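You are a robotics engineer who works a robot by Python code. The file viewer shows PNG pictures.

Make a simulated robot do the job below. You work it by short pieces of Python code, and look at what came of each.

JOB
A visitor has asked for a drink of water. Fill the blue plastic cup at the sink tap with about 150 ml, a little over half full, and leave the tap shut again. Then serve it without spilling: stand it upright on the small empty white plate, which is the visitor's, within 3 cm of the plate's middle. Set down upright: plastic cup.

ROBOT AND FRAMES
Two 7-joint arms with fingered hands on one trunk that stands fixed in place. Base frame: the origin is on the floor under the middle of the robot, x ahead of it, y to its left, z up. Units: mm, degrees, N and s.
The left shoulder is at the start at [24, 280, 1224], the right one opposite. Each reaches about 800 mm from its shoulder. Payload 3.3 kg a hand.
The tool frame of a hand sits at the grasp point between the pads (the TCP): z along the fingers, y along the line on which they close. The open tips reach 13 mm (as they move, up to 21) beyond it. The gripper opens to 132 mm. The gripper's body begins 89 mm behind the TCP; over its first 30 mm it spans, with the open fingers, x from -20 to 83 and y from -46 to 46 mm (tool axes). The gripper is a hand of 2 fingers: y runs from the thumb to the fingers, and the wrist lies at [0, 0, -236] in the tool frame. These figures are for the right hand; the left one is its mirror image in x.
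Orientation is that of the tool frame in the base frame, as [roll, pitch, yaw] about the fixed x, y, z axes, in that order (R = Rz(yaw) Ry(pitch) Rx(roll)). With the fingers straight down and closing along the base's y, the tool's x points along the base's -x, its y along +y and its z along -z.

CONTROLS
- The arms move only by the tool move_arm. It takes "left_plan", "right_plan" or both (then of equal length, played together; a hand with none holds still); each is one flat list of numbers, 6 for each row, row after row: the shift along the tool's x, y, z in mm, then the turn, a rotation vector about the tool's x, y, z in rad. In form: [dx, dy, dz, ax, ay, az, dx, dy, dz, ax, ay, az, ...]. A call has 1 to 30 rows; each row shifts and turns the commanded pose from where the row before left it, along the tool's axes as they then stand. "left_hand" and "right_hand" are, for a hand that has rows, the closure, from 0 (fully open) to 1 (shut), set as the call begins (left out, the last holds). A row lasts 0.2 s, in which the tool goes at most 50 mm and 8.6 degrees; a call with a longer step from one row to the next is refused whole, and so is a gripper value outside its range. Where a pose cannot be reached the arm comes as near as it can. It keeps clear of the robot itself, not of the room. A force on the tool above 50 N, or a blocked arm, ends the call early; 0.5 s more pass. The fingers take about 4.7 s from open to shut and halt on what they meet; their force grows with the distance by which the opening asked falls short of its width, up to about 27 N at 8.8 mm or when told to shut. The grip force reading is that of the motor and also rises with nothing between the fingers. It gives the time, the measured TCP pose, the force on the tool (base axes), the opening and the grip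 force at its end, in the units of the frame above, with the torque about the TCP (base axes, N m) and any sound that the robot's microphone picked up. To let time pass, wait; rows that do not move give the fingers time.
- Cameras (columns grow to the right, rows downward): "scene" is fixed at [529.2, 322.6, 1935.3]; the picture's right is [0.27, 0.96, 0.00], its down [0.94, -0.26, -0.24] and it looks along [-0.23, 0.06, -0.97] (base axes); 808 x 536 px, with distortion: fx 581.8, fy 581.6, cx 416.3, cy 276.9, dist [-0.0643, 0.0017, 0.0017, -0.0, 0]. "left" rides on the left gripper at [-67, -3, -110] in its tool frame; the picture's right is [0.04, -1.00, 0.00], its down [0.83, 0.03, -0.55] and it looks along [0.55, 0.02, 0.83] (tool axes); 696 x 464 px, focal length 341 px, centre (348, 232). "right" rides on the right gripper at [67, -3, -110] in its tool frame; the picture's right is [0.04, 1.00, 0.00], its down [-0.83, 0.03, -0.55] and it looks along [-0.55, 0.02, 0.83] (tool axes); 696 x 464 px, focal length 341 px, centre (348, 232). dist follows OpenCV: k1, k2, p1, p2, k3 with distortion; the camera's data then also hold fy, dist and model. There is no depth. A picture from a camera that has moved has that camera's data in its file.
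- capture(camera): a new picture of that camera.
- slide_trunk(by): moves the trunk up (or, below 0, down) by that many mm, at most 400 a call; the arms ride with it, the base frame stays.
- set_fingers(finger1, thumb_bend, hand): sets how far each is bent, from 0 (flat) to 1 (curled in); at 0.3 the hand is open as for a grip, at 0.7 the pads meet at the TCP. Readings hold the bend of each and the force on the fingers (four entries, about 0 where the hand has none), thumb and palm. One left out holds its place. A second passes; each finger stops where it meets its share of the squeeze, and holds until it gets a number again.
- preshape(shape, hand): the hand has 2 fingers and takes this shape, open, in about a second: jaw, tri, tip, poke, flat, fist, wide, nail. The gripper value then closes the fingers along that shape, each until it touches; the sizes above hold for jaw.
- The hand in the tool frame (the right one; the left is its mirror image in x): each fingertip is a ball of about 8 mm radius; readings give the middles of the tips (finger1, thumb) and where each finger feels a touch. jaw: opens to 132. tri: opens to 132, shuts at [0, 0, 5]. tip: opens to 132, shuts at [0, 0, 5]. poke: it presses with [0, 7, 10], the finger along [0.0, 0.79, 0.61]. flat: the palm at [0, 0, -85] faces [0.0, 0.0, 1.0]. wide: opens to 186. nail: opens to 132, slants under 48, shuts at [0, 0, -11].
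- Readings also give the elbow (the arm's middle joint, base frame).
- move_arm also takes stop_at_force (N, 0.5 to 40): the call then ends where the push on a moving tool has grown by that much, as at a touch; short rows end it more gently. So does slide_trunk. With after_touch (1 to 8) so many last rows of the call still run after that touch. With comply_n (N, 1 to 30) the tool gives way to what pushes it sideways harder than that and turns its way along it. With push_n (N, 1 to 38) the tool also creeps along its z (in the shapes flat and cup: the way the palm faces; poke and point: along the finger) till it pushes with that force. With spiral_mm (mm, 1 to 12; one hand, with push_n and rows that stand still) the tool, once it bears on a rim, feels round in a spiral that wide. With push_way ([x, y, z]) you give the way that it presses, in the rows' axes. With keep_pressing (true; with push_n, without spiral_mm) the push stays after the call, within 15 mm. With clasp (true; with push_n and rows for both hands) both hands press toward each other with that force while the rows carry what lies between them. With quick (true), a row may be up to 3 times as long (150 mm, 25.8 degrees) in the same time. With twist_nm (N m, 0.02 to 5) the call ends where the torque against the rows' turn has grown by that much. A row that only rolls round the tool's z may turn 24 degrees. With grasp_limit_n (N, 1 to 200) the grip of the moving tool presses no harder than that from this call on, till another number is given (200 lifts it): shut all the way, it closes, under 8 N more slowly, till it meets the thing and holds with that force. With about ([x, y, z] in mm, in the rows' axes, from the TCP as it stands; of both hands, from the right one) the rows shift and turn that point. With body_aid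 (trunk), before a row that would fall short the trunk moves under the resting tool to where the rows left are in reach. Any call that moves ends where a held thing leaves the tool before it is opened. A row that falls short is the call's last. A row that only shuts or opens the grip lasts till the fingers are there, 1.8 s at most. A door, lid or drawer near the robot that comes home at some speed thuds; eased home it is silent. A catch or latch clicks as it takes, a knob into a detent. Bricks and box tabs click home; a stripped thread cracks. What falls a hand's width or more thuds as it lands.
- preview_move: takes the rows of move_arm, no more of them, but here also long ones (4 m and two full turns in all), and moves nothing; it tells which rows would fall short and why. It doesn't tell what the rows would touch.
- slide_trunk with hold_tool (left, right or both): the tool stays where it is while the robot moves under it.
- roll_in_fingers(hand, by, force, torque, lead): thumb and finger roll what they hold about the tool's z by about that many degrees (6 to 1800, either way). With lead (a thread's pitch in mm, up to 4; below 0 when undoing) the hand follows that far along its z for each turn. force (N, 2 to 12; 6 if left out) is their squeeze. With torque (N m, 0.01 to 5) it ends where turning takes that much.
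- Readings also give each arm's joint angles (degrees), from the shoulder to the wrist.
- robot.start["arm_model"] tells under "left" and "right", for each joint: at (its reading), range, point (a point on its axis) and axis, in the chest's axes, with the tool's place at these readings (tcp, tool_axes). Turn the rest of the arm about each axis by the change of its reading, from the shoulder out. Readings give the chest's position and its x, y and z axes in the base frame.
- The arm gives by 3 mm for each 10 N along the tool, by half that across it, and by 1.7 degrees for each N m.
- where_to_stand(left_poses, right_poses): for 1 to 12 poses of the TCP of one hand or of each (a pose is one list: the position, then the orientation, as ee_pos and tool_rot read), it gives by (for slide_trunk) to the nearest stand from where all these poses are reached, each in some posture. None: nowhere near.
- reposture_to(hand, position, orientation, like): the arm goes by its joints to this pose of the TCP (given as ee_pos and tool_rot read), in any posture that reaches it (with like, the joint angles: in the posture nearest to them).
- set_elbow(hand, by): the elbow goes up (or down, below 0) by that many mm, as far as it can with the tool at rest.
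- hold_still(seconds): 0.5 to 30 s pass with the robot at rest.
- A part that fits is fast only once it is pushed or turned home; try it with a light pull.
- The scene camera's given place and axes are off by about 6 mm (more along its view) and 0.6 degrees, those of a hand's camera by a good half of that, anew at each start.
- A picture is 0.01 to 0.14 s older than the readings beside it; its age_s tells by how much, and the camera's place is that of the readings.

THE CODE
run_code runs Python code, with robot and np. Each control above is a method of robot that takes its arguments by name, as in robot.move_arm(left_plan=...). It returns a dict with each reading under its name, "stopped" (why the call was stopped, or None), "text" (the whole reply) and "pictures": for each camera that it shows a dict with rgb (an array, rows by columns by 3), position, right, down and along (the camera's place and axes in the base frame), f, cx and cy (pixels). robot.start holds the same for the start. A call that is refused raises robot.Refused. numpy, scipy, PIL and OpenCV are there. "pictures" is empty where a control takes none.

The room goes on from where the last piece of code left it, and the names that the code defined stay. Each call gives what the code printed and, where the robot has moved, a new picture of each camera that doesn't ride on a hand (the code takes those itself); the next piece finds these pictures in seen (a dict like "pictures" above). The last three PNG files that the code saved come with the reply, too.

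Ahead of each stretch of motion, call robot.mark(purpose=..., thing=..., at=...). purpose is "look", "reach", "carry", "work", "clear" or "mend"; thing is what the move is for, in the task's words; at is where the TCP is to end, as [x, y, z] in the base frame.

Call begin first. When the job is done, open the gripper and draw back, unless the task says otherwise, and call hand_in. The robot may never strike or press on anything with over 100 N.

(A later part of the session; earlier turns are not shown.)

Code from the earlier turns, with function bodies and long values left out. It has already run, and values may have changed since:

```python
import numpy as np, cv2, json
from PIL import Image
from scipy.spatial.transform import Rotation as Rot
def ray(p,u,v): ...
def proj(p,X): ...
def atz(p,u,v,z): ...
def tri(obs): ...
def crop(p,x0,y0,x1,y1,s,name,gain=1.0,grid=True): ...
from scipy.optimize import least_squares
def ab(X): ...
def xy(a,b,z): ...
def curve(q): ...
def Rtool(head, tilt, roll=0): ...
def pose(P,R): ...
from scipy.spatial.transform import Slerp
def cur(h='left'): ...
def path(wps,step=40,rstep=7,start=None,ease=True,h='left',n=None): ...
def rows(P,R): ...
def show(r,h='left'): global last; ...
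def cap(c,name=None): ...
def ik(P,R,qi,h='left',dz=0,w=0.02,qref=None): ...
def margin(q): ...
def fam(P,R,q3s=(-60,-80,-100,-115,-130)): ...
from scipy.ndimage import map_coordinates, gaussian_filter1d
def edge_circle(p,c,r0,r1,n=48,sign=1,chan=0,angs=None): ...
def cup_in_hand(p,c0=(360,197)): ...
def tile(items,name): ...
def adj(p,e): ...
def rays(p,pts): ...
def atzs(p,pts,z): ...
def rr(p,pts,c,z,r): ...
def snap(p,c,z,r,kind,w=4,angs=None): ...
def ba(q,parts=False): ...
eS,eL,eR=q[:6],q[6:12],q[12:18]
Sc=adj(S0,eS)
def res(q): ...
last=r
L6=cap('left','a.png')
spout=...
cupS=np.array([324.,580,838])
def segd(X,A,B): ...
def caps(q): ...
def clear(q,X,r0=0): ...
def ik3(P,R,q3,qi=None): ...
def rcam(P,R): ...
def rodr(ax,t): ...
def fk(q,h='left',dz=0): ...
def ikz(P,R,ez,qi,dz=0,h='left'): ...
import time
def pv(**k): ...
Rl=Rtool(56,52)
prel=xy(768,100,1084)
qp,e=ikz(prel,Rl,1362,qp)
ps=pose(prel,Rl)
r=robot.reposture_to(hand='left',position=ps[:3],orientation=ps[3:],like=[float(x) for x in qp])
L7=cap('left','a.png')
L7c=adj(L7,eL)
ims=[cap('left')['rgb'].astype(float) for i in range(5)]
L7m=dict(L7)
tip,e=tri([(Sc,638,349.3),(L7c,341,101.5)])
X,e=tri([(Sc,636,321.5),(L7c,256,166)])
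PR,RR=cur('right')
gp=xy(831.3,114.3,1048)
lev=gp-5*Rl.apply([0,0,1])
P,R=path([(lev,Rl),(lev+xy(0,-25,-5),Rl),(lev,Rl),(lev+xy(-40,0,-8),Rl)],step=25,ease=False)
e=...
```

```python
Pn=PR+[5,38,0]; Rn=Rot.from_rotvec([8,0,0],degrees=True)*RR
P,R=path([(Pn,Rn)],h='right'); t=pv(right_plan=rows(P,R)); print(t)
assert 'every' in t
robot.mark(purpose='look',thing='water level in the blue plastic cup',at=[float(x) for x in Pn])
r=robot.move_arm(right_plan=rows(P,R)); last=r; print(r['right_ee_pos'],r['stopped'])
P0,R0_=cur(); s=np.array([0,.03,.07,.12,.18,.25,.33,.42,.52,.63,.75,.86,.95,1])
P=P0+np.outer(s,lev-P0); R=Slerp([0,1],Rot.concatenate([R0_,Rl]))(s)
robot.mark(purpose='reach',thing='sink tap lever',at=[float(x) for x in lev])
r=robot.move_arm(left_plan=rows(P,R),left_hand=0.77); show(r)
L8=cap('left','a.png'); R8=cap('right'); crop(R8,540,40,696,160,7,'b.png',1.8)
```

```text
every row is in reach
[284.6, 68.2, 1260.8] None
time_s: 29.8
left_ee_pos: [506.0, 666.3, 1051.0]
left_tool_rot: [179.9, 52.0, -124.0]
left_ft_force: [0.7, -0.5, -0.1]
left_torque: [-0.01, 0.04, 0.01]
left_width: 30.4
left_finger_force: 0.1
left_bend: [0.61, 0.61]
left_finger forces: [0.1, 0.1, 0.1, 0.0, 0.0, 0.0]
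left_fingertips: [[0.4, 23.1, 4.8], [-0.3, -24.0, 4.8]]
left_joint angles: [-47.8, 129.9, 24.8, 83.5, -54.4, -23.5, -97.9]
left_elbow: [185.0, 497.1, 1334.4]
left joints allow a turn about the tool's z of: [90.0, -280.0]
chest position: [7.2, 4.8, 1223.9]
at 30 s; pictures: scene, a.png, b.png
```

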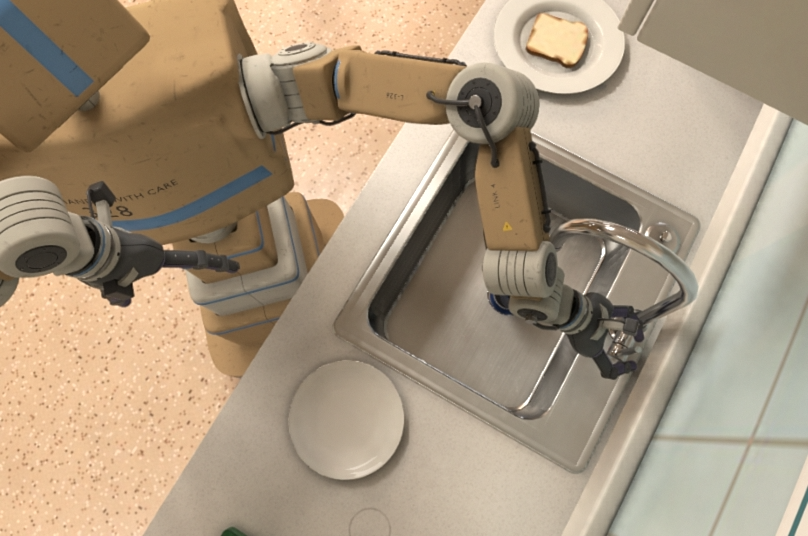

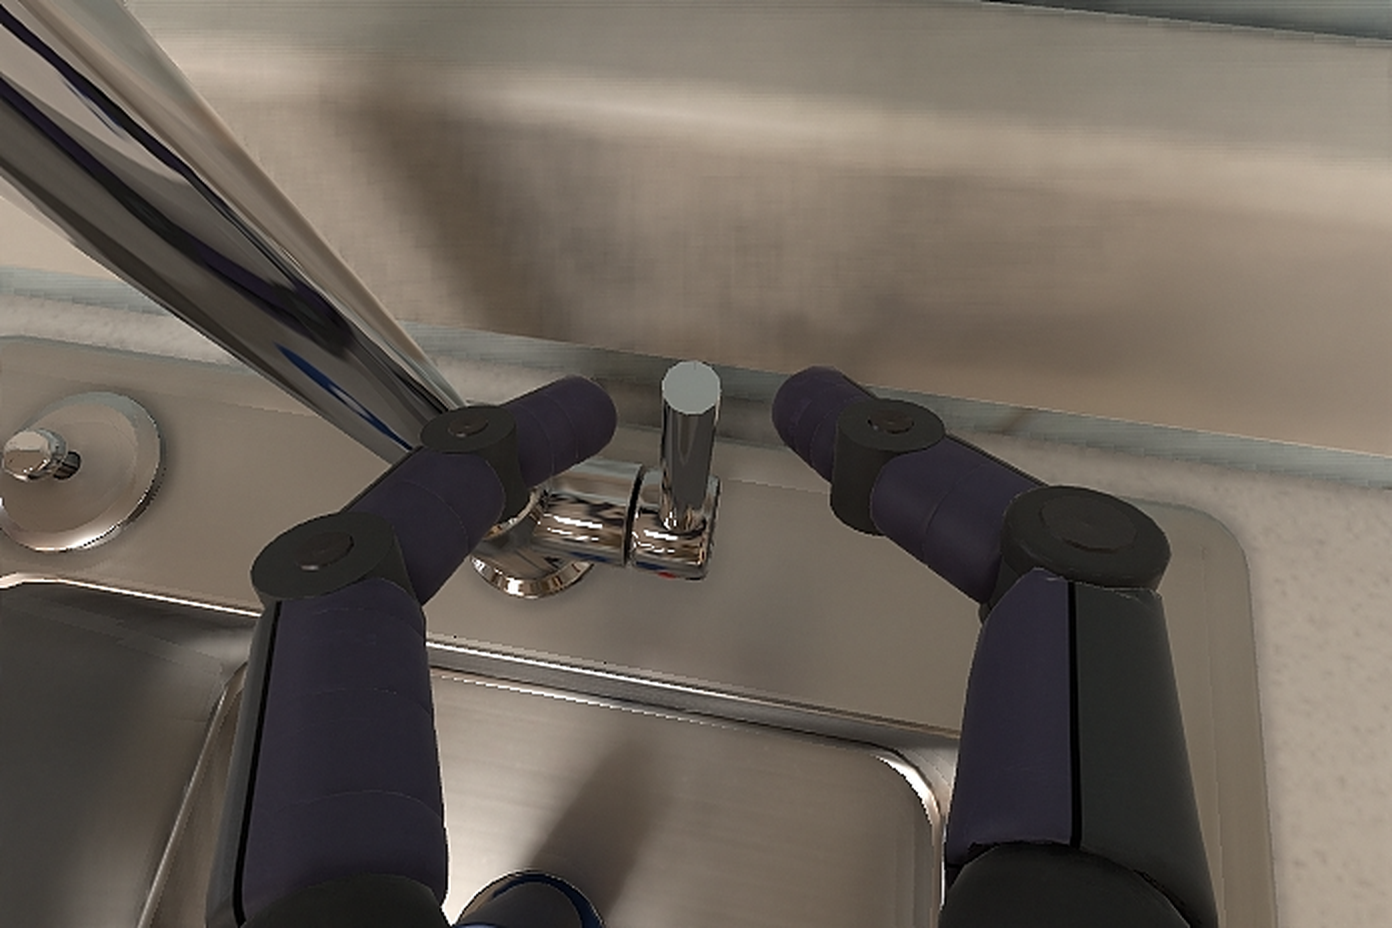

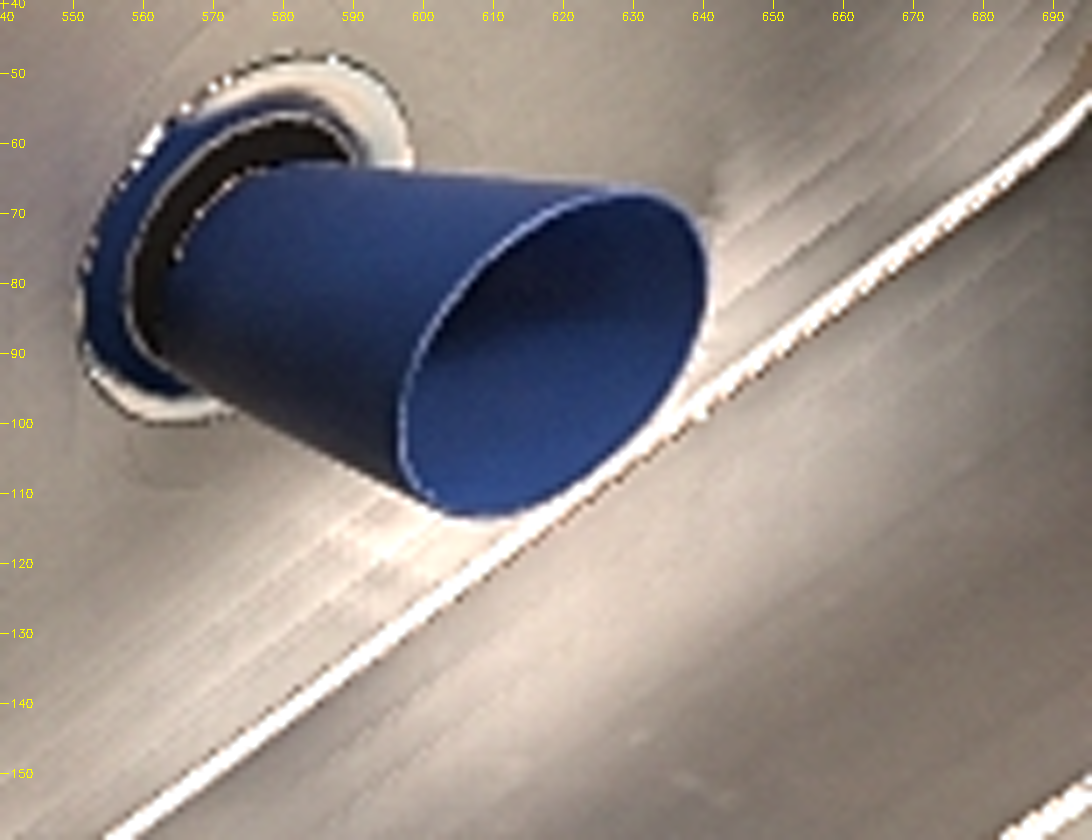

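```python
L8c=adj(L8,eL); tip,e=tri([(Sc,638,349.3),(L7c,341,101.5),(L8c,345.3,193.5)]); print(ab(tip),e)
robot.mark(purpose='reach',thing='sink tap lever',at=[float(x) for x in lev])
r=robot.move_arm(left_plan=[0.]*6,left_hand=1.0,grasp_limit_n=12); show(r)
L9=cap('left','a.png')
t0=time.time(); fr=[robot.capture(camera='right') for i in range(6)]; print(time.time()-t0,fr[0].keys(),fr[-1]['text'])
R9=dict(fr[0]['pictures']['right']); stack=np.array([f['pictures']['right']['rgb'] for f in fr],float); ref=stack.mean(0); R9['rgb']=ref.astype(np.uint8)
print('noise',stack[:,80:100,605:630].std(0).mean())
Image.fromarray(R9['rgb']).resize((1392,928)).save('b.png')
```

```text
[ 831.4  113.  1064.8] [0.6, 0.5, 0.9]
time_s: 31.5
left_ee_pos: [506.2, 666.7, 1050.6]
left_tool_rot: [179.8, 51.9, -124.1]
left_ft_force: [0.5, 2.1, 0.6]
left_mean force: [0.28, 0.38, 0.17]
left_torque: [0.04, 0.04, 0.0]
left_width: 8.5
left_finger_force: 12.0
left_bend: [0.68, 0.68]
left_finger forces: [10.2, 0.0, 0.0, 0.1, 9.8, 0.1]
left_fingertips: [[0.1, 11.6, 4.6], [-0.3, -10.3, 3.9]]
left_touch: [[0.8, 6.7, 4.0], [-0.2, -5.4, 3.7]]
left_joint angles: [-47.7, 129.8, 24.8, 83.6, -54.3, -23.6, -97.9]
left_elbow: [185.0, 497.1, 1334.4]
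left joints allow a turn about the tool's z of: [90.0, -280.0]
chest position: [7.8, 3.6, 1222.6]
2.808229923248291 dict_keys(['stopped', 'text', 'taken', 'pictures']) taken
noise 1.6768689155892047
at 32 s; pictures: scene, a.png, b.png
```

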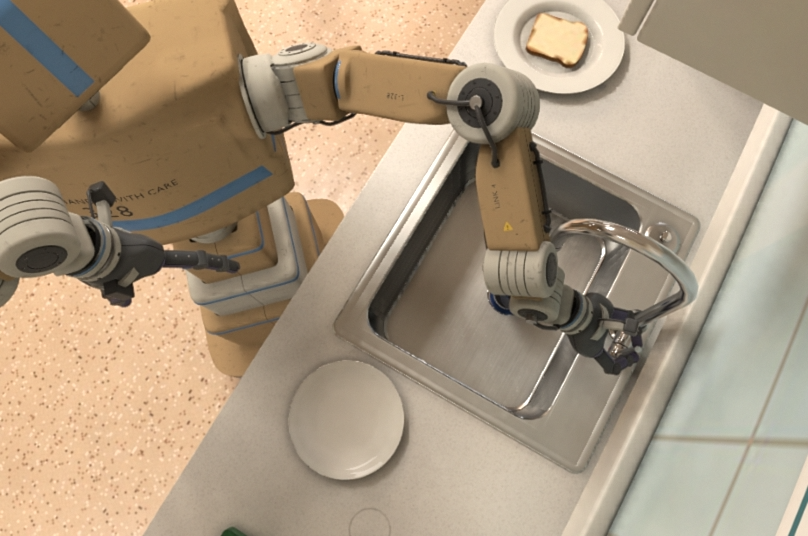

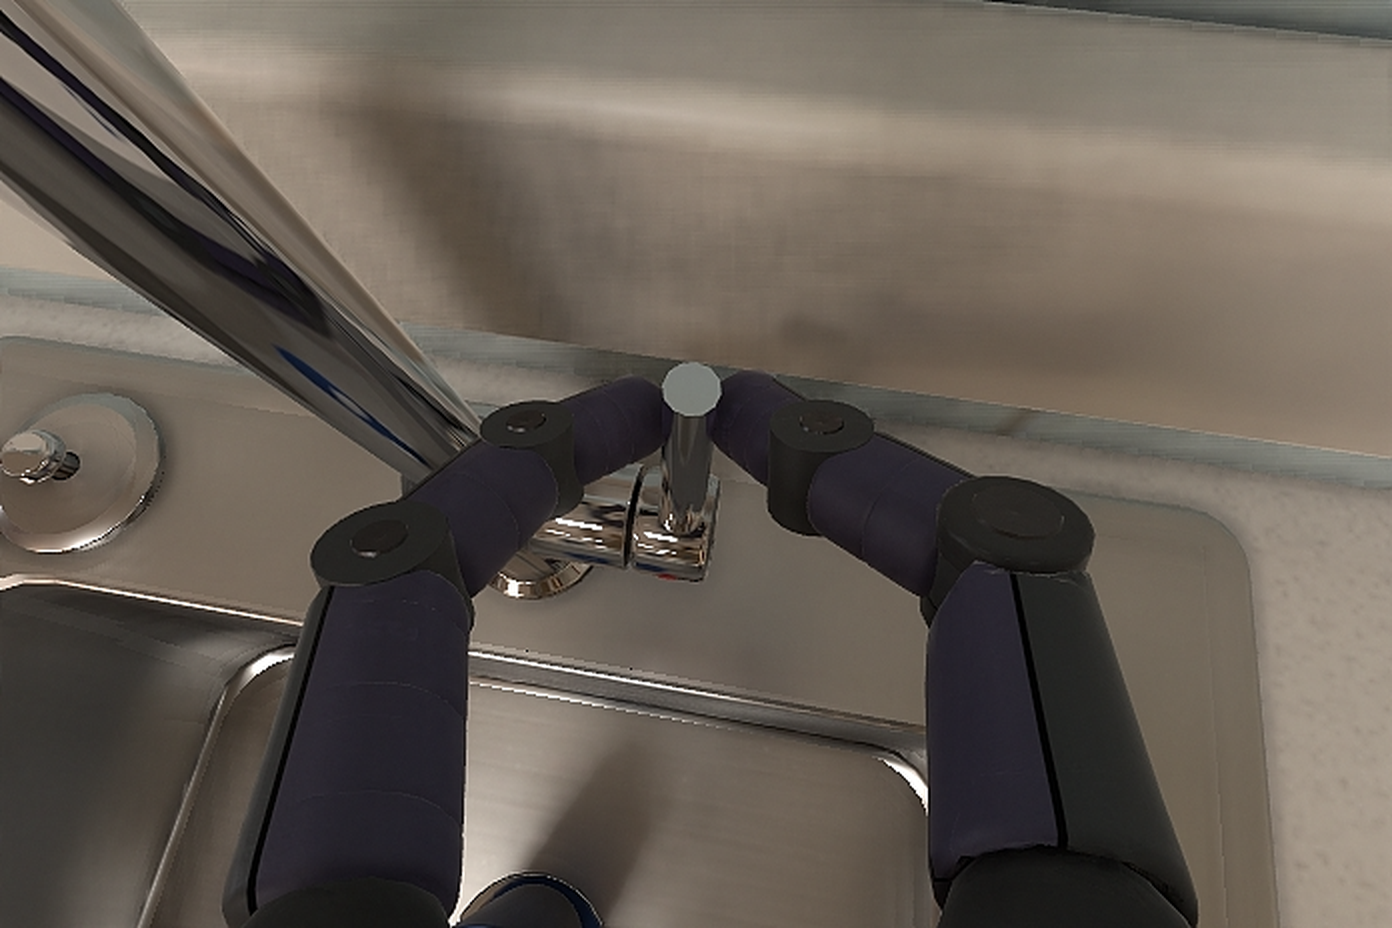

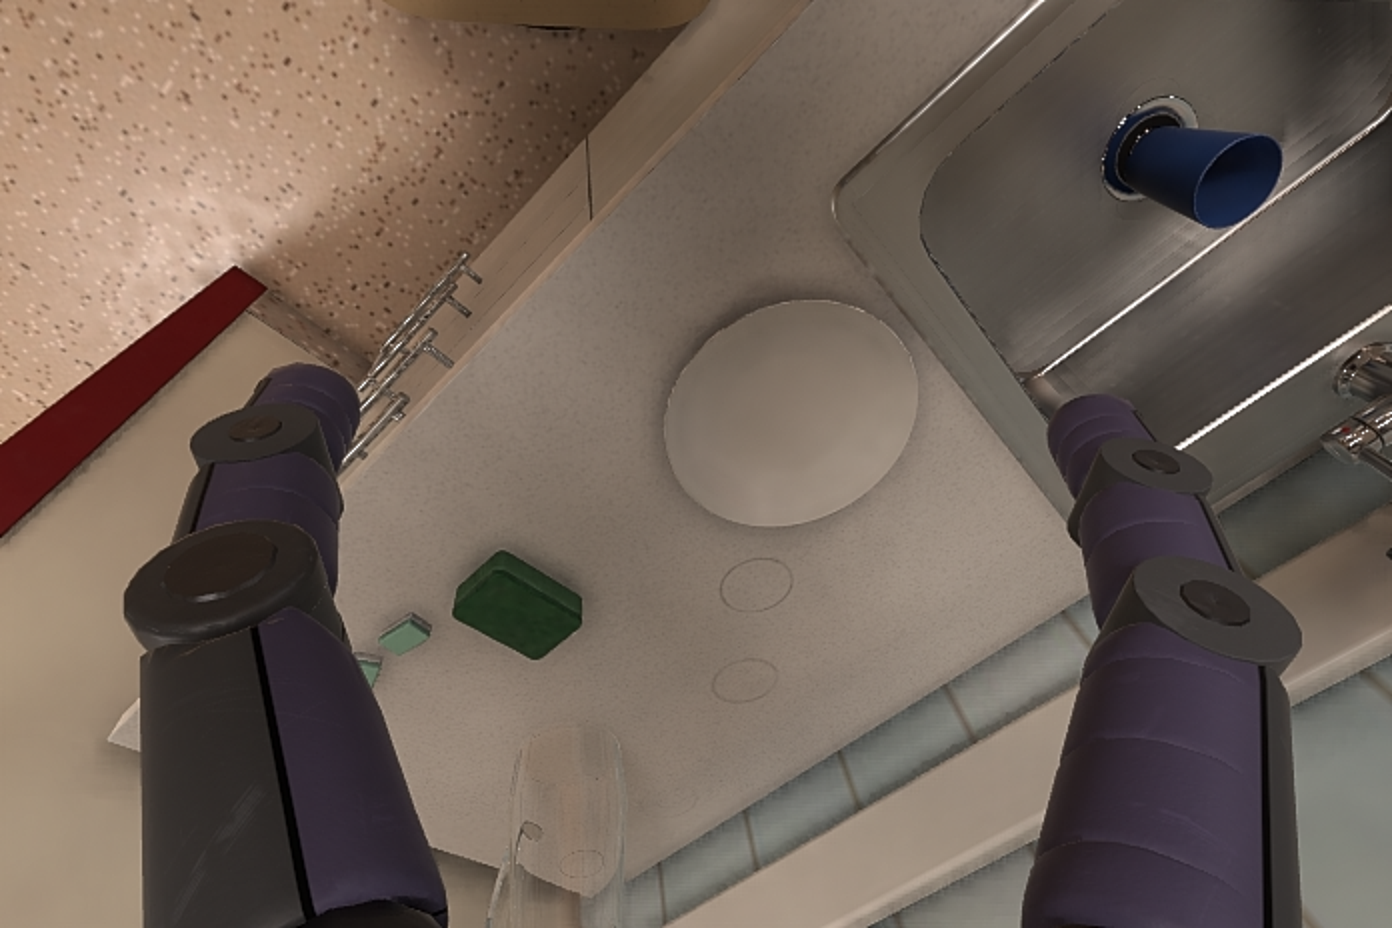

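```python
R9c=adj(R9,eR); L6c=adj(L6,eL)
e6=snap(L6c,cupS[:2],838,36.9,'abs',5,np.arange(-50,150,10))
f=least_squares(lambda q:rr(L6c,e6,q[:2],q[2],36.9),cupS,loss='soft_l1'); print('cup in sink (left cam)',f.x,ab(f.x),np.abs(f.fun).mean()); cupS=f.x.copy()
rimR=[(596.5,101),(608,113.6),(640.7,79),(629,66),(630,103),(607,77.5)]
f=least_squares(lambda q:rr(R9c,rimR,q[:2],838,q[2]),[324,580,36.9]); print(f.x,f.fun); cR=f.x[:2].copy()
ZT=838.; DEP=96.; RT=35.1; RB=26.7
def vol(h):
    r=RB+(RT-RB)*h/DEP; return np.pi*h*(RB*RB+RB*r+r*r)/3e3
print([(h,round(vol(h))) for h in (20,30,40,50,53,56,60,70,96)])
X0,Y0,X1,Y1=540,36,696,146
uu,vv=np.meshgrid(np.arange(X0,X1),np.arange(Y0,Y1)); D=rays(R9c,np.c_[uu.ravel(),vv.ravel()]); o=R9c['position']
def at_h(h): return (o+D*((ZT-DEP+h-o[2])/D[:,2])[:,None])[:,:2]-cR
inside=np.linalg.norm(at_h(DEP),axis=1)<RT-2.5
hm=np.full(len(D),np.nan); lat=np.zeros(len(D)); vd=(cR-o[:2])/np.linalg.norm(cR-o[:2]); ld=np.array([-vd[1],vd[0]])
for h in np.arange(DEP,0,-0.25):
    w=at_h(h); k=inside&np.isnan(hm)&(np.linalg.norm(w,axis=1)>RB+(RT-RB)*h/DEP); hm[k]=h; lat[k]=w[k]@ld
hm=hm.reshape(uu.shape); lat=lat.reshape(uu.shape); print('lowest seen',np.nanmin(hm))
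refc=ref[Y0:Y1,X0:X1].astype(np.float32); refg=refc.mean(2)
ls=np.arange(-45,45.1,1.); zs=np.arange(885,945,2.)
G=np.array([[*(cR+l*ld),z] for z in zs for l in ls]); Gp=proj(R9c,G)-[X0,Y0]
def align(rgb):
    c=rgb[Y0:Y1,X0:X1].astype(np.float32); W=np.eye(2,3,dtype=np.float32)
    try: _,W=cv2.findTransformECC(refg[:70,5:62],c.mean(2)[:70,5:62],W,cv2.MOTION_TRANSLATION,(3,20,1e-3))
    except Exception as ex: pass
    c=cv2.warpAffine(c,W,(c.shape[1],c.shape[0]),flags=cv2.INTER_CUBIC|cv2.WARP_INVERSE_MAP,borderMode=cv2.BORDER_REPLICATE)
    return c*(refc[:,:50].mean()/c[:,:50].mean())
def stream(c):
    d=(c-refc).mean(2); s=map_coordinates(d,[Gp[:,1],Gp[:,0]],order=1,mode='nearest').reshape(len(zs),len(ls))
    p=np.median(np.abs(s),axis=0); return p.max(),ls[p.argmax()],int((p>max(3,p.max()/2)).sum())
hb=np.arange(30,90,3.)
def prof(c):
    d=np.abs(c-refc).mean(2); return np.array([np.median(d[(hm>=h)&(hm<h+3)]) if ((hm>=h)&(hm<h+3)).any() else 0 for h in hb])
for im in (R8['rgb'],stack[0]):
    c=align(im); print(stream(c),prof(c))
```

```text
cup in sink (left cam) [323.6 577.6 836.8] [637.2 179.6 836.8] 0.08460954633456623
[322.2 576.2  36.8] [-0.4 -0.2 -0.8  0.2  0.8  0.5]
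[(20, 48), (30, 74), (40, 102), (50, 131), (53, 141), (56, 150), (60, 163), (70, 195), (96, 290)]
lowest seen 31.75
(np.float32(0.8159329), np.float64(41.0), 0) [1.3 0.8 0.9 0.6 0.7 0.6 0.6 0.5 0.6 0.7 0.5 0.6 0.6 0.7 0.7 0.7 0.7 0.7
 0.7 0.8]
(np.float32(0.4619062), np.float64(-31.0), 0) [0.3 0.8 0.6 0.5 0.6 0.5 0.7 0.6 0.5 0.5 0.5 0.5 0.5 0.6 0.5 0.5 0.4 0.5
 0.5 0.6]
at 32 s; pictures: none, as the robot has not moved
```

```python
Pshut,Rshut=cur(); log=[]
def step(dab,n=1,**k):
    d=Rshut.inv().apply(xy(*dab))/n
    return robot.move_arm(left_plan=([float(x) for x in d]+[0,0,0])*n,**k)
def extra(r): return [l for l in r['text'].split('\n') if not l.startswith(('left_','right_','chest','trunk','time','left joints','right joints'))]
def obs(r):
    global last
    last=r; p=r['pictures'].get('right') or cap('right'); c=align(p['rgb']); s=stream(c); pr=prof(c)
    log.append((r['time_s'],c))
    print(r['time_s'],'d',ab(np.array(r['left_ee_pos'])-Pshut),'F',ab(r['left_ft_force']),'w',r['left_width'],'stream %.1f at %.0f w%d'%s,'lvl',pr[:10],extra(r))
    return s,pr
robot.mark(purpose='work',thing='sink tap lever: open',at=[float(x) for x in Pshut+xy(0,-8,-1)])
tot=0
for i in range(5):
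    r=step((0,-2,-0.2),stop_at_force=6); tot+=2; s,pr=obs(r)
    if s[0]>3 or r['stopped'] or np.linalg.norm(r['left_ft_force'])>6 or any('water' in l for l in extra(r)): break
if s[0]>3:
    r=robot.hold_still(seconds=1.0); s,pr=obs(r)
    if pr[1:3].min()>4 or s[2]>9:
        r=step((0,tot+2,0.2*tot/2),n=2,stop_at_force=8); obs(r); print('SHUT')
def sheet(cs,name,s=4,g=2.0,cols=3):
    ims=[cv2.putText(cv2.resize(np.clip(c[20:100,45:]*g,0,255).astype(np.uint8),None,fx=s,fy=s,interpolation=cv2.INTER_CUBIC),str(t),(5,15),0,.5,(255,255,0)) for t,c in cs]
    while len(ims)%cols: ims.append(ims[0]*0)
    Image.fromarray(np.vstack([np.hstack(ims[i:i+cols]) for i in range(0,len(ims),cols)])).save(name)
sheet(log[-6:],'a.png'); L10=cap('left','b.png')
```

```text
32.1 d [-0.  -0.4 -0.1] F [ 2.3  2.8 -0.3] w 7.8 stream 1.2 at 36 w0 lvl [2.2 0.9 0.9 0.6 0.6 0.9 1.  1.  0.8 0.6] []
32.7 d [ 1.2 -1.3  0.8] F [2.5 5.5 1.6] w 7.7 stream 0.9 at 43 w0 lvl [1.6 0.8 0.8 0.9 0.8 0.7 0.7 0.7 0.8 0.8] []
at 33 s; pictures: scene, a.png, b.png
```

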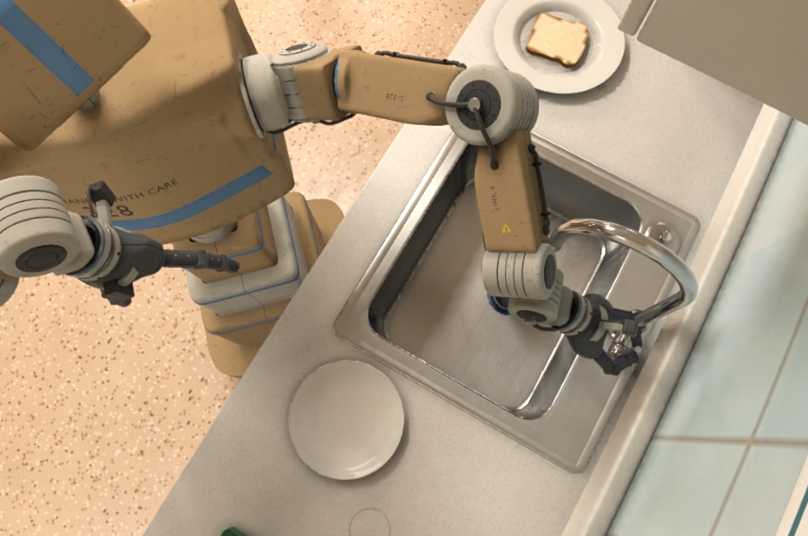

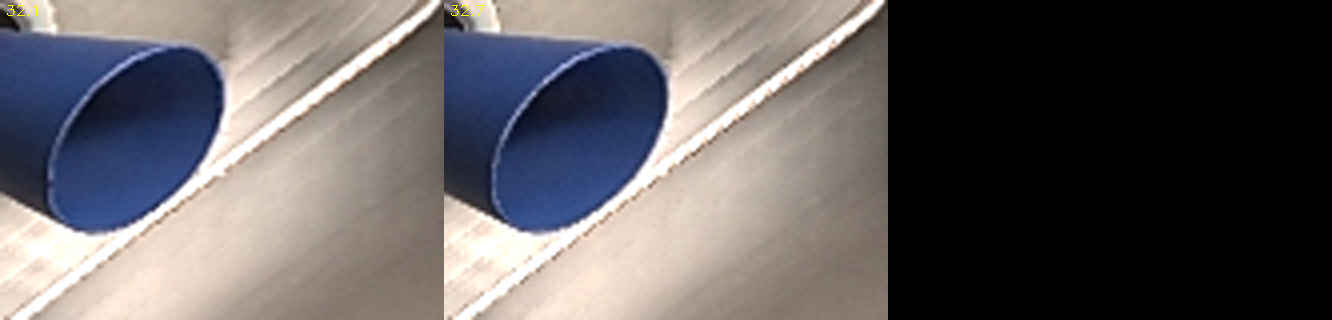

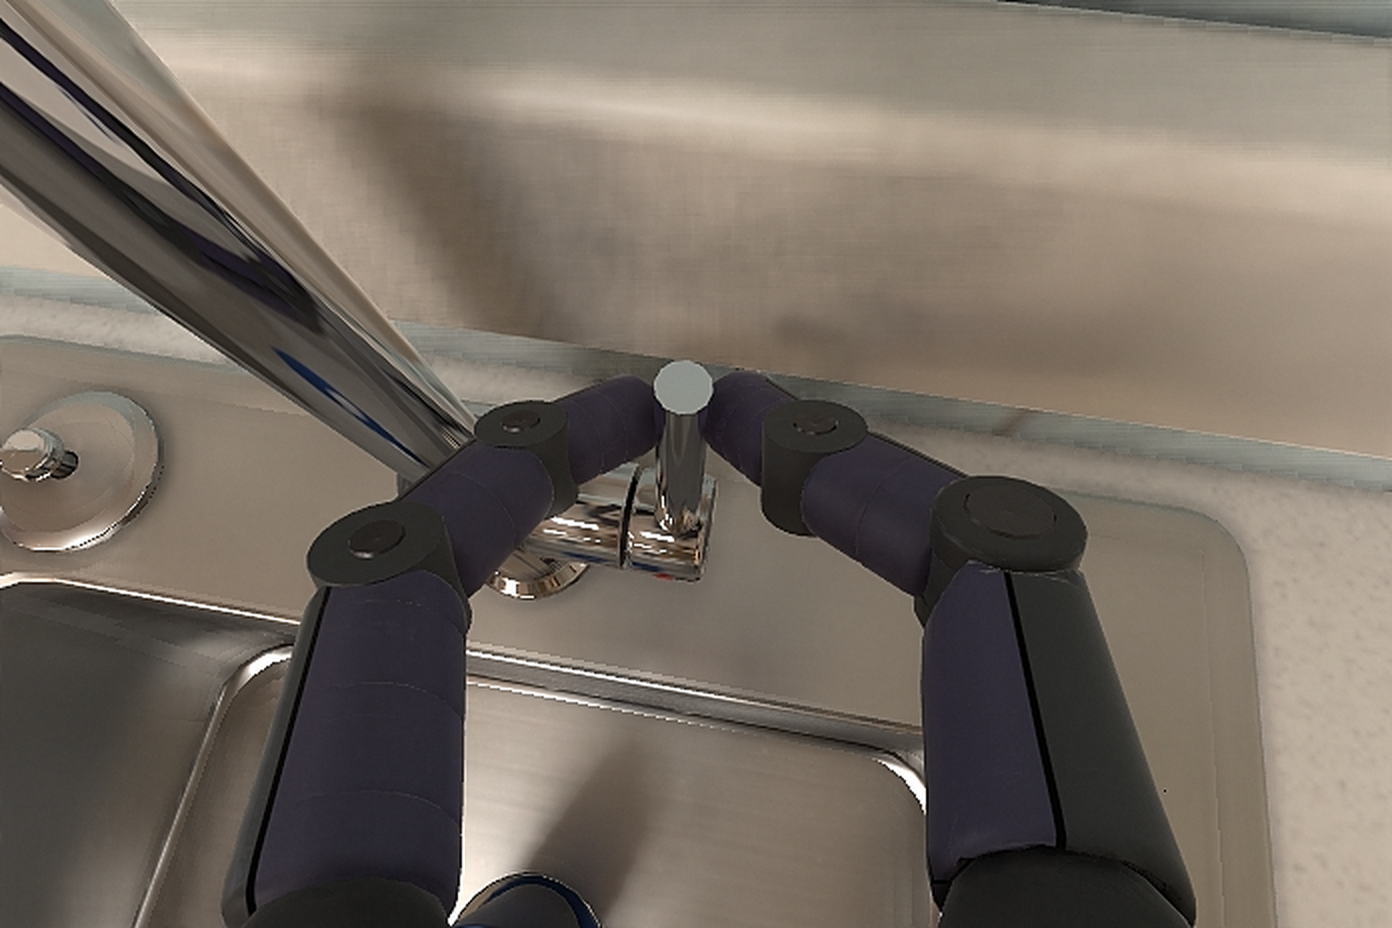

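```python
robot.mark(purpose='work',thing='sink tap lever: open',at=[float(x) for x in Pshut+xy(-12,0,-1)])
tot=0; RL=88.
def dz(s): return np.sqrt(RL*RL-s*s)-RL
for i in range(6):
    r=step((-2.5,4 if i==0 else 0,dz(tot+2.5)-dz(tot)),stop_at_force=7); tot+=2.5; s,pr=obs(r)
    if s[0]>3 or r['stopped'] or np.linalg.norm(r['left_ft_force'])>7.5 or any('water' in l for l in extra(r)): break
if s[0]>3:
    r=robot.hold_still(seconds=1.0); s,pr=obs(r)
    if pr[1:3].min()>4 or s[2]>9:
        r=step((tot+2,0,-dz(tot)),n=2,stop_at_force=8); obs(r); print('SHUT')
sheet(log[-6:],'a.png'); L10=cap('left','b.png')
```

```text
33.4 d [-2.9 -0.2  1.1] F [3.5 0.6 2.5] w 7.8 stream 3.3 at -3 w1 lvl [1.8 1.6 1.5 1.1 0.7 0.9 0.7 0.6 0.6 0.9] []
34.6 d [-3.   0.2  1.1] F [ 2.8 -0.6  2.9] w 7.5 stream 1.4 at 39 w0 lvl [4.3 2.8 1.  1.5 0.9 0.7 0.7 0.7 0.7 0.7] []
at 35 s; pictures: scene, a.png, b.png
```

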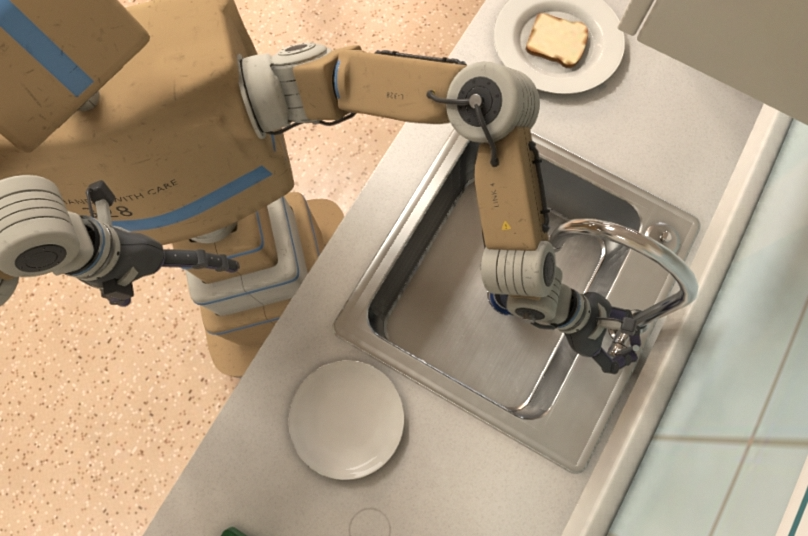

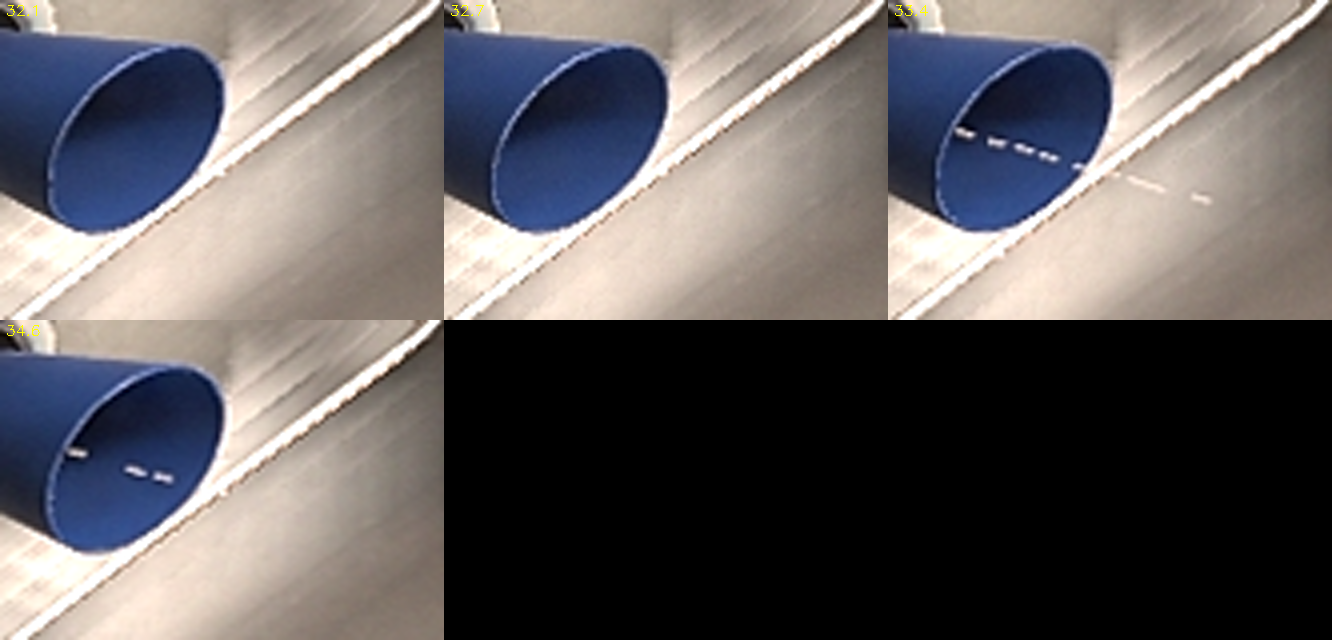

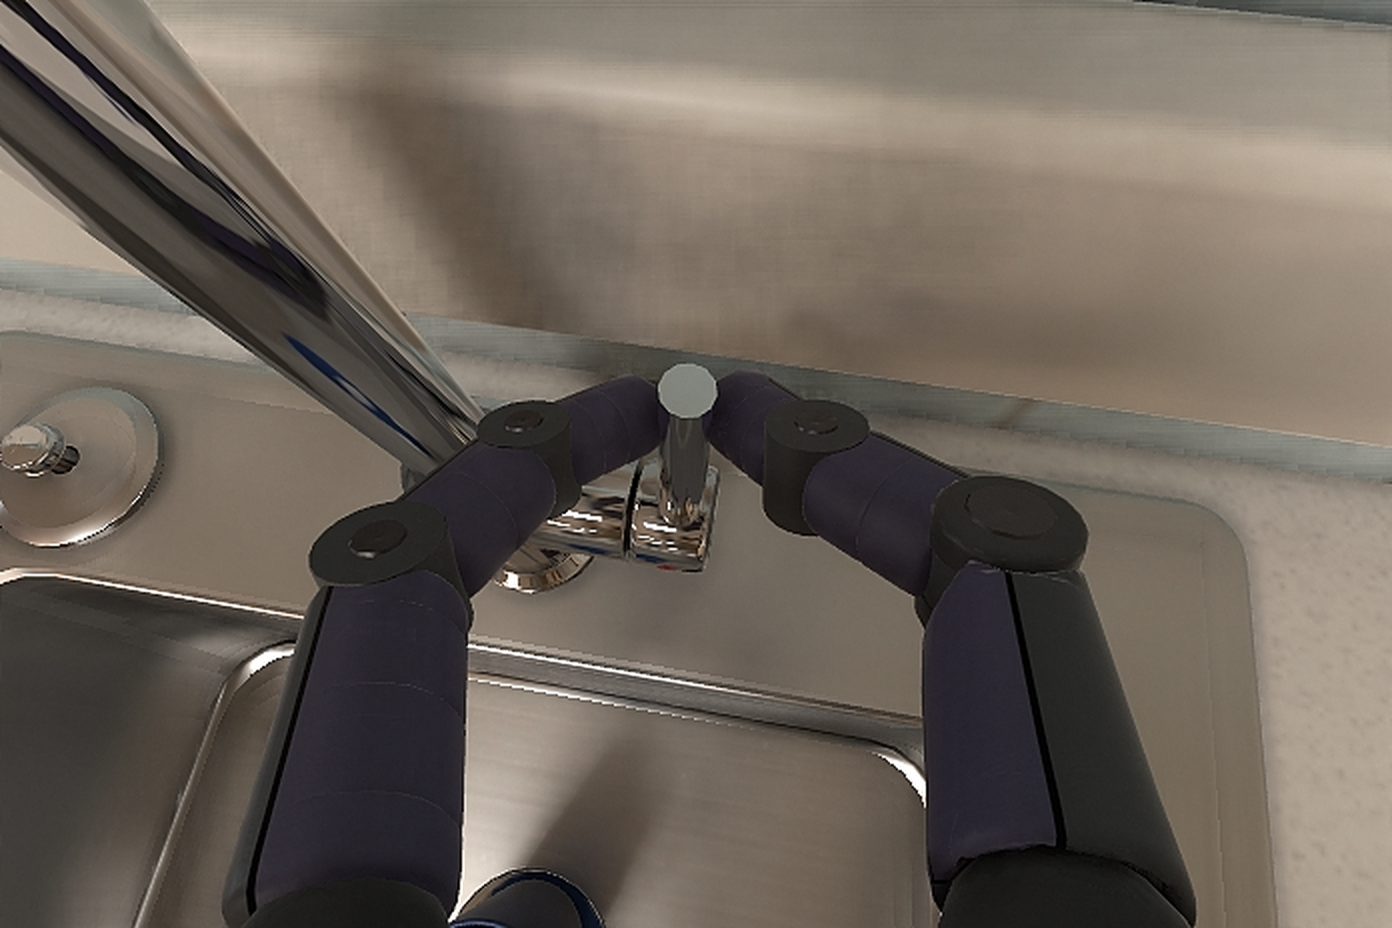

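```python
side=(np.abs(lat+3)>7)&(np.abs(lat)<26)&~np.isnan(hm)
def level(c):
    d=(c-refc)[side]; h=hm[side]; best=(0,0,None)
    for H_ in np.arange(37,85,1.):
        k=h<H_
        if k.sum()<8: continue
        m=d[k].mean(0); sc=k.sum()*(m@m)
        if sc>best[0]: best=(sc,H_,m)
    return best[1],float(np.abs(best[2]).mean())
def obs2(r):
    global last
    last=r; p=cap('right'); c=align(p['rgb']); log.append((r['time_s'],c)); lv=level(c)
    print(r['time_s'],'d',ab(np.array(r['left_ee_pos'])-Pshut),'F',ab(r['left_ft_force']),'stream %.1f at %.0f w%d'%stream(c),'level %.0f contrast %.1f'%lv,extra(r))
    return lv
def shut():
    global tot
    robot.mark(purpose='work',thing='sink tap lever: shut',at=[float(x) for x in Pshut])
    r=step((tot+2.5,0,-dz(tot)),n=2,stop_at_force=12); tot=-2.5; obs2(r); print('SHUT')
n0=len(log)
r=step((-6,0,dz(tot+6)-dz(tot)+0.5),n=2,stop_at_force=8); tot+=6; t0=r['time_s']; lv=obs2(r)
while r['time_s']-t0<6.5:
    if lv[0]>=49 and lv[1]>3: shut(); break
    r=robot.hold_still(seconds=0.5); lv=obs2(r)
else:
    if lv[0]>=42 and lv[1]>3: shut()
sheet(log[n0:][-12:],'a.png')
```

```text
39.8 d [-8.3 -0.4  0.3] F [3.7 0.6 1.9] stream 8.2 at 5 w5 level 84 contrast 3.6 []
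41.1 d [0.6 0.7 0.8] F [-0.6 -0.1  0.4] stream 2.8 at 11 w0 level 68 contrast 9.0 ['stopped in row 2 (left hand): the held thing left the tool; the commanded pose is now the measured one']
SHUT
at 41 s; pictures: scene, a.png
```

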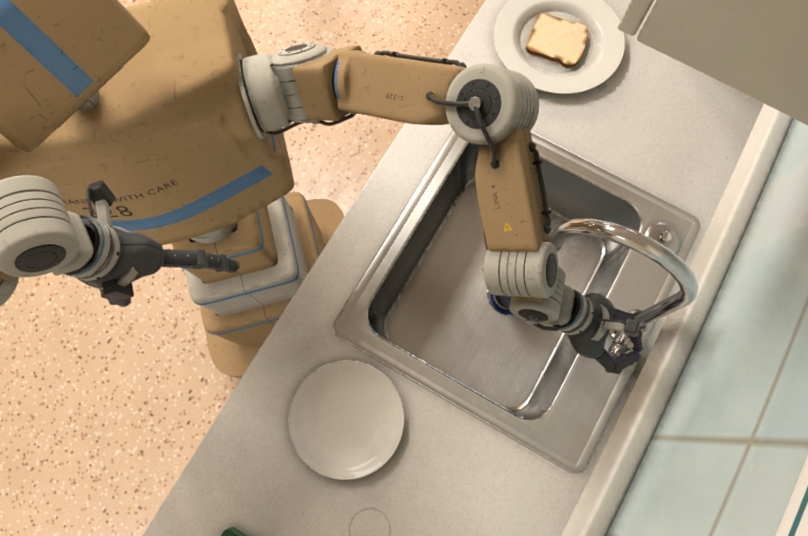

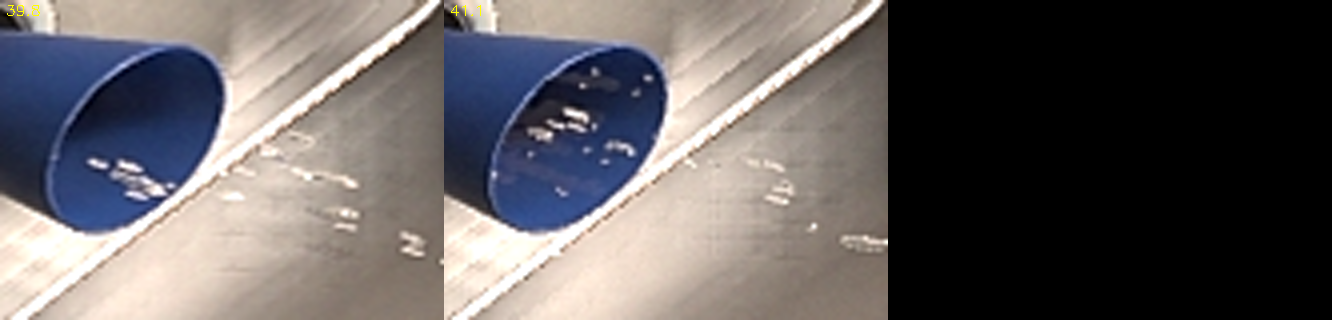

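```python
tpl=L9['rgb'][181:208,332:360].astype(np.float32); msk=np.zeros(tpl.shape,np.float32); cv2.circle(msk,(14,13),11,(1,1,1),-1)
def find_tip(p):
    im=p['rgb'].astype(np.float32); g=cv2.GaussianBlur(im,(3,3),0)
    m=((g[...,1]-g[...,0]>-1)&(g[...,1]>95)).astype(np.float32)
    k=np.zeros((27,27),np.float32); cv2.circle(k,(13,13),13,1,-1); s=cv2.filter2D(m,-1,k/k.sum())
    sub=s[130:270,310:380]; v,u=np.unravel_index(sub.argmax(),sub.shape)
    return ab(atz(adj(p,eL),u+310,v+130,1064.5)),float(sub.max()),(u+310,v+130)
L11=cap('left'); tp,sc,uv=find_tip(L11); print('tip',tp,sc,uv)
ta=tp[0] if sc>0.6 else 815.
if ta<830:
    P_,R_=cur(); off=R_.apply(np.mean(last['left_fingertips'],0)); print(last['left_fingertips'],last['left_width'])
    off=R_.apply([0,np.clip(np.mean(last['left_fingertips'],0)[1],-3,3),5])
    c0=ab(P_+off); af=min(ta,820)-18
    W=[c0,c0+[0,0,24],c0+[-3,0,35],[(c0[0]+af)/2-3,114.3,c0[2]+36],[af,114.3,c0[2]+32],[af-1,114.3,1062],[af+1,114.3,1047],[(af+817)/2+1,114.3,1046],[817,114.3,1046]]
    P=np.array([xy(*w)-off for w in W]); R=Rot.concatenate([R_]*len(P))
    robot.mark(purpose='mend',thing='sink tap lever: shut after it slipped from the pinch',at=[float(x) for x in P[-1]])
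    r=robot.move_arm(left_plan=rows(P,R)); obs2(r)
    r=step((8,0,0),n=3,stop_at_force=6); obs2(r); show(r)
L12=cap('left','b.png'); print(find_tip(L12)); Image.fromarray(L11['rgb']).save('c.png')
r=robot.hold_still(seconds=0.6); obs2(r)
sheet(log[-3:],'a.png')
```

```text
tip [ 817.9  108.  1064.5] 0.056710775941610336 (np.int64(351), np.int64(235))
[[0.0, 8.2, 3.7], [-0.2, -6.4, 4.3]] 1.2
47.1 d [-17.3  -2.3  -0.7] F [-3.2  1.6  0.7] stream 2.9 at -3 w0 level 84 contrast 3.7 []
48.5 d [-13.4  -3.   -1.5] F [-4.5  0.   0.8] stream 1.1 at 25 w0 level 84 contrast 3.1 ["stopped in row 3 (left hand): the force on the tool changed by as much as was asked; the commanded pose now lies on the row's line, as far along as the tool got"]
time_s: 48.5
left_ee_pos: [498.8, 655.1, 1049.1]
left_tool_rot: [179.6, 51.8, -124.3]
left_ft_force: [-3.2, -3.2, 0.8]
left_torque: [-0.02, 0.04, 0.03]
left_width: 0.0
left_finger_force: 11.7
left_bend: [0.7, 0.7]
left_finger forces: [12.9, 0.0, 0.0, 0.1, 0.0, 0.0]
left_fingertips: [[0.1, 7.7, 5.4], [0.1, -3.7, 3.7]]
left_touch: [[-3.9, 4.7, 10.1], -]
left_joint angles: [-46.5, 130.9, 23.1, 86.8, -55.5, -23.9, -94.3]
left_elbow: [187.7, 491.1, 1339.6]
left joints allow a turn about the tool's z of: [90.0, -280.0]
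chest position: [6.4, 1.4, 1222.1]
stopped in row 3 (left hand): the force on the tool changed by as much as was asked; the commanded pose now lies on the row's line, as far along as the tool got
(array([ 831.5,  112.8, 1064.5]), 0.9527410268783569, (np.int64(345), np.int64(156)))
49.1 d [-13.4  -3.   -1.5] F [-3.7  1.5  0.9] stream 1.9 at 45 w0 level 84 contrast 3.1 []
at 49 s; pictures: scene, b.png, c.png, a.png
```

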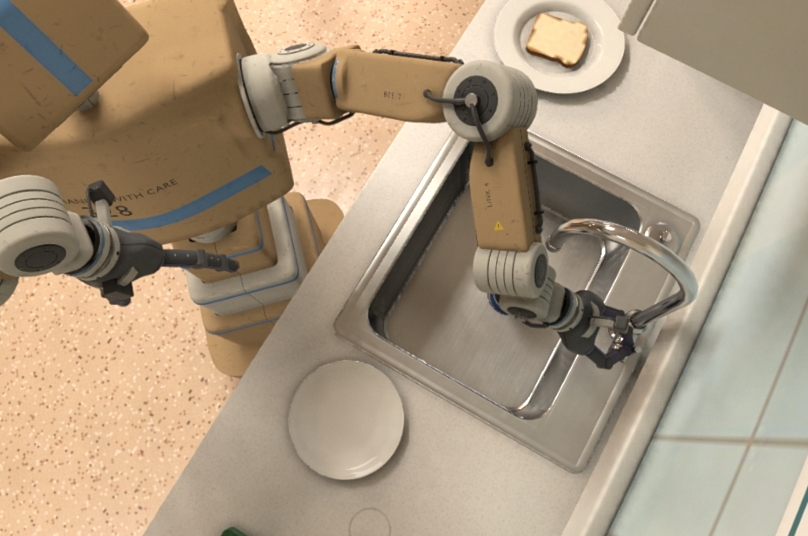

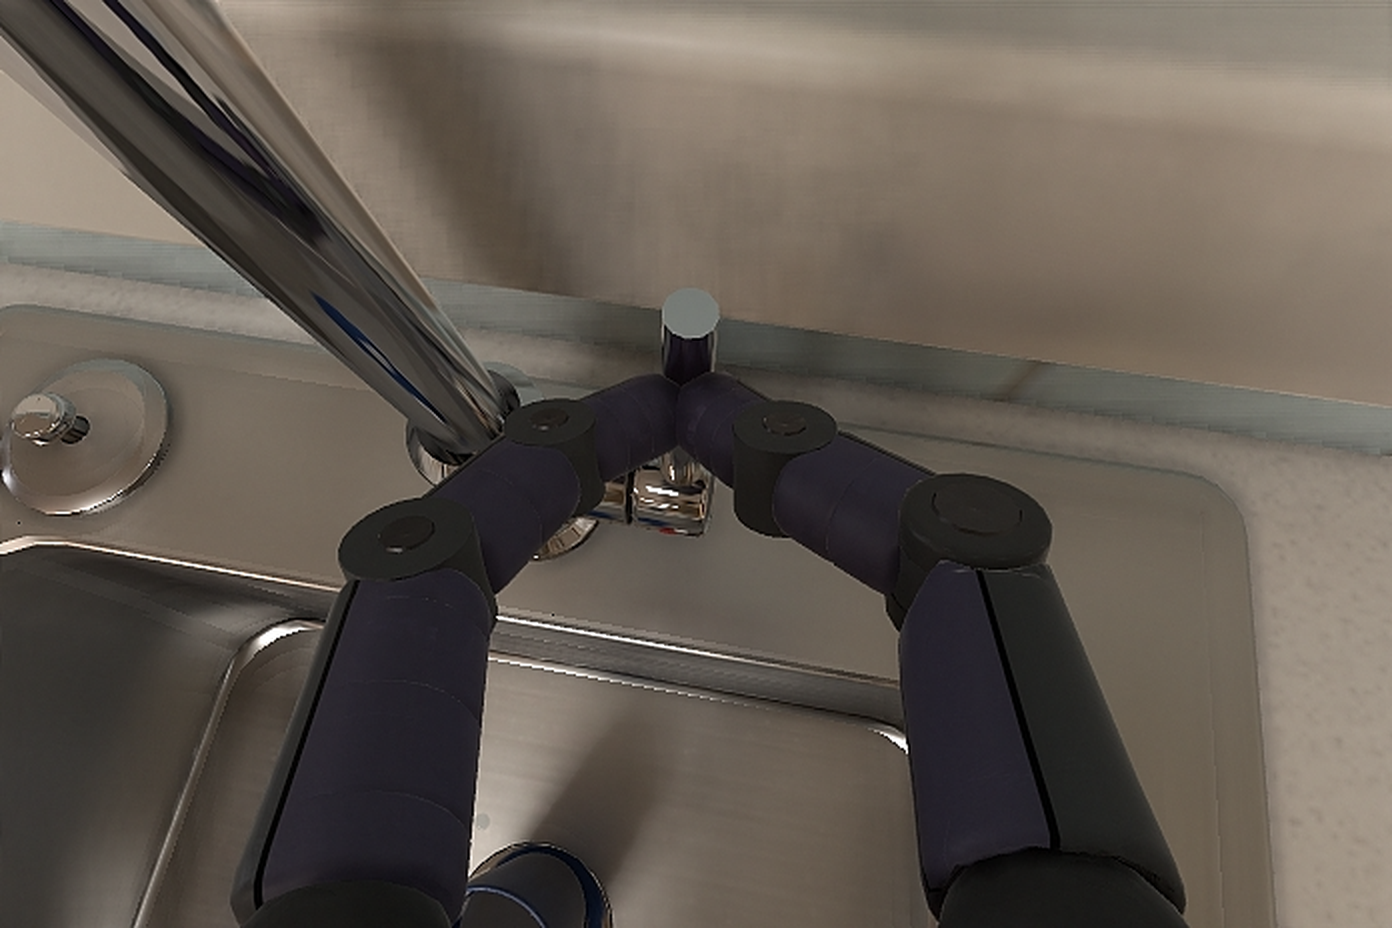

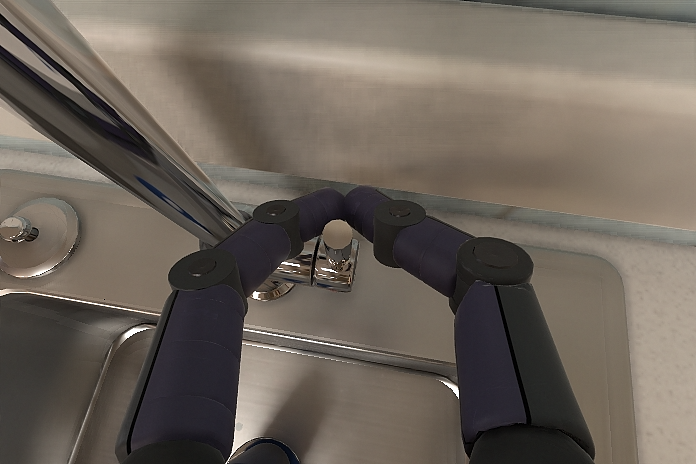

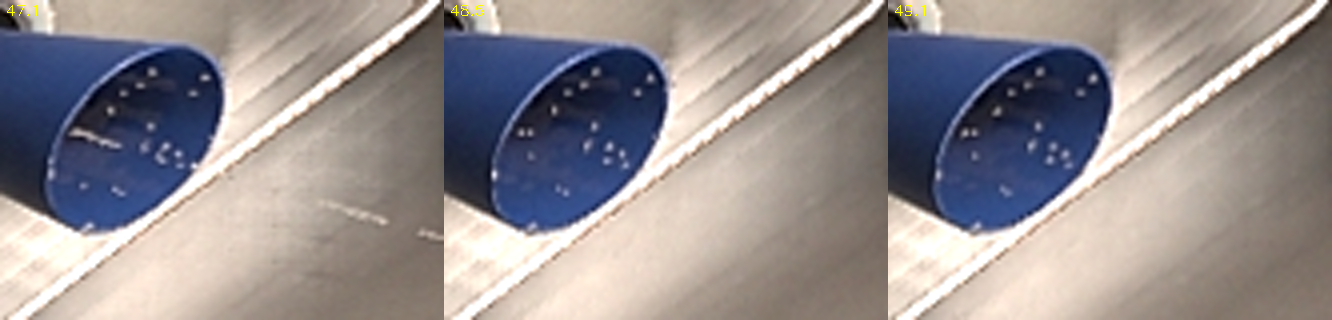

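```python
cs=np.mean([align(cap('right')['rgb']) for i in range(8)],0)
def big(c,g=3.0,s=14): return cv2.resize(np.clip(c[26:82,52:106]*g,0,255).astype(np.uint8),None,fx=s,fy=s,interpolation=cv2.INTER_CUBIC)
def ov(im,s=14):
    im=im.copy(); a0=np.arctan2(vd[1],vd[0])
    for h,col in ((40,(255,255,0)),(56,(0,255,0)),(70,(255,0,0))):
        rad=RB+(RT-RB)*h/DEP; a=a0+np.linspace(-1.5,1.5,25)
        u=(proj(R9c,np.c_[cR[0]+rad*np.cos(a),cR[1]+rad*np.sin(a),np.full(25,ZT-DEP+h)])-[X0+52,Y0+26]+0.5)*s
        for x,y in u: cv2.circle(im,(int(x),int(y)),1,col,-1)
    return im
Image.fromarray(np.hstack([big(refc),big(cs)])).save('a.png')
Image.fromarray(np.hstack([ov(big(cs)),ov(big((cs-refc)*8+128,1))])).save('b.png')
Lm=dict(L12); Lm['rgb']=np.mean([cap('left')['rgb'] for i in range(5)],0).astype(np.uint8)
crop(Lm,200,390,340,464,9,'c.png',1.6)
```

```text
at 49 s; pictures: a.png, b.png, c.png
```

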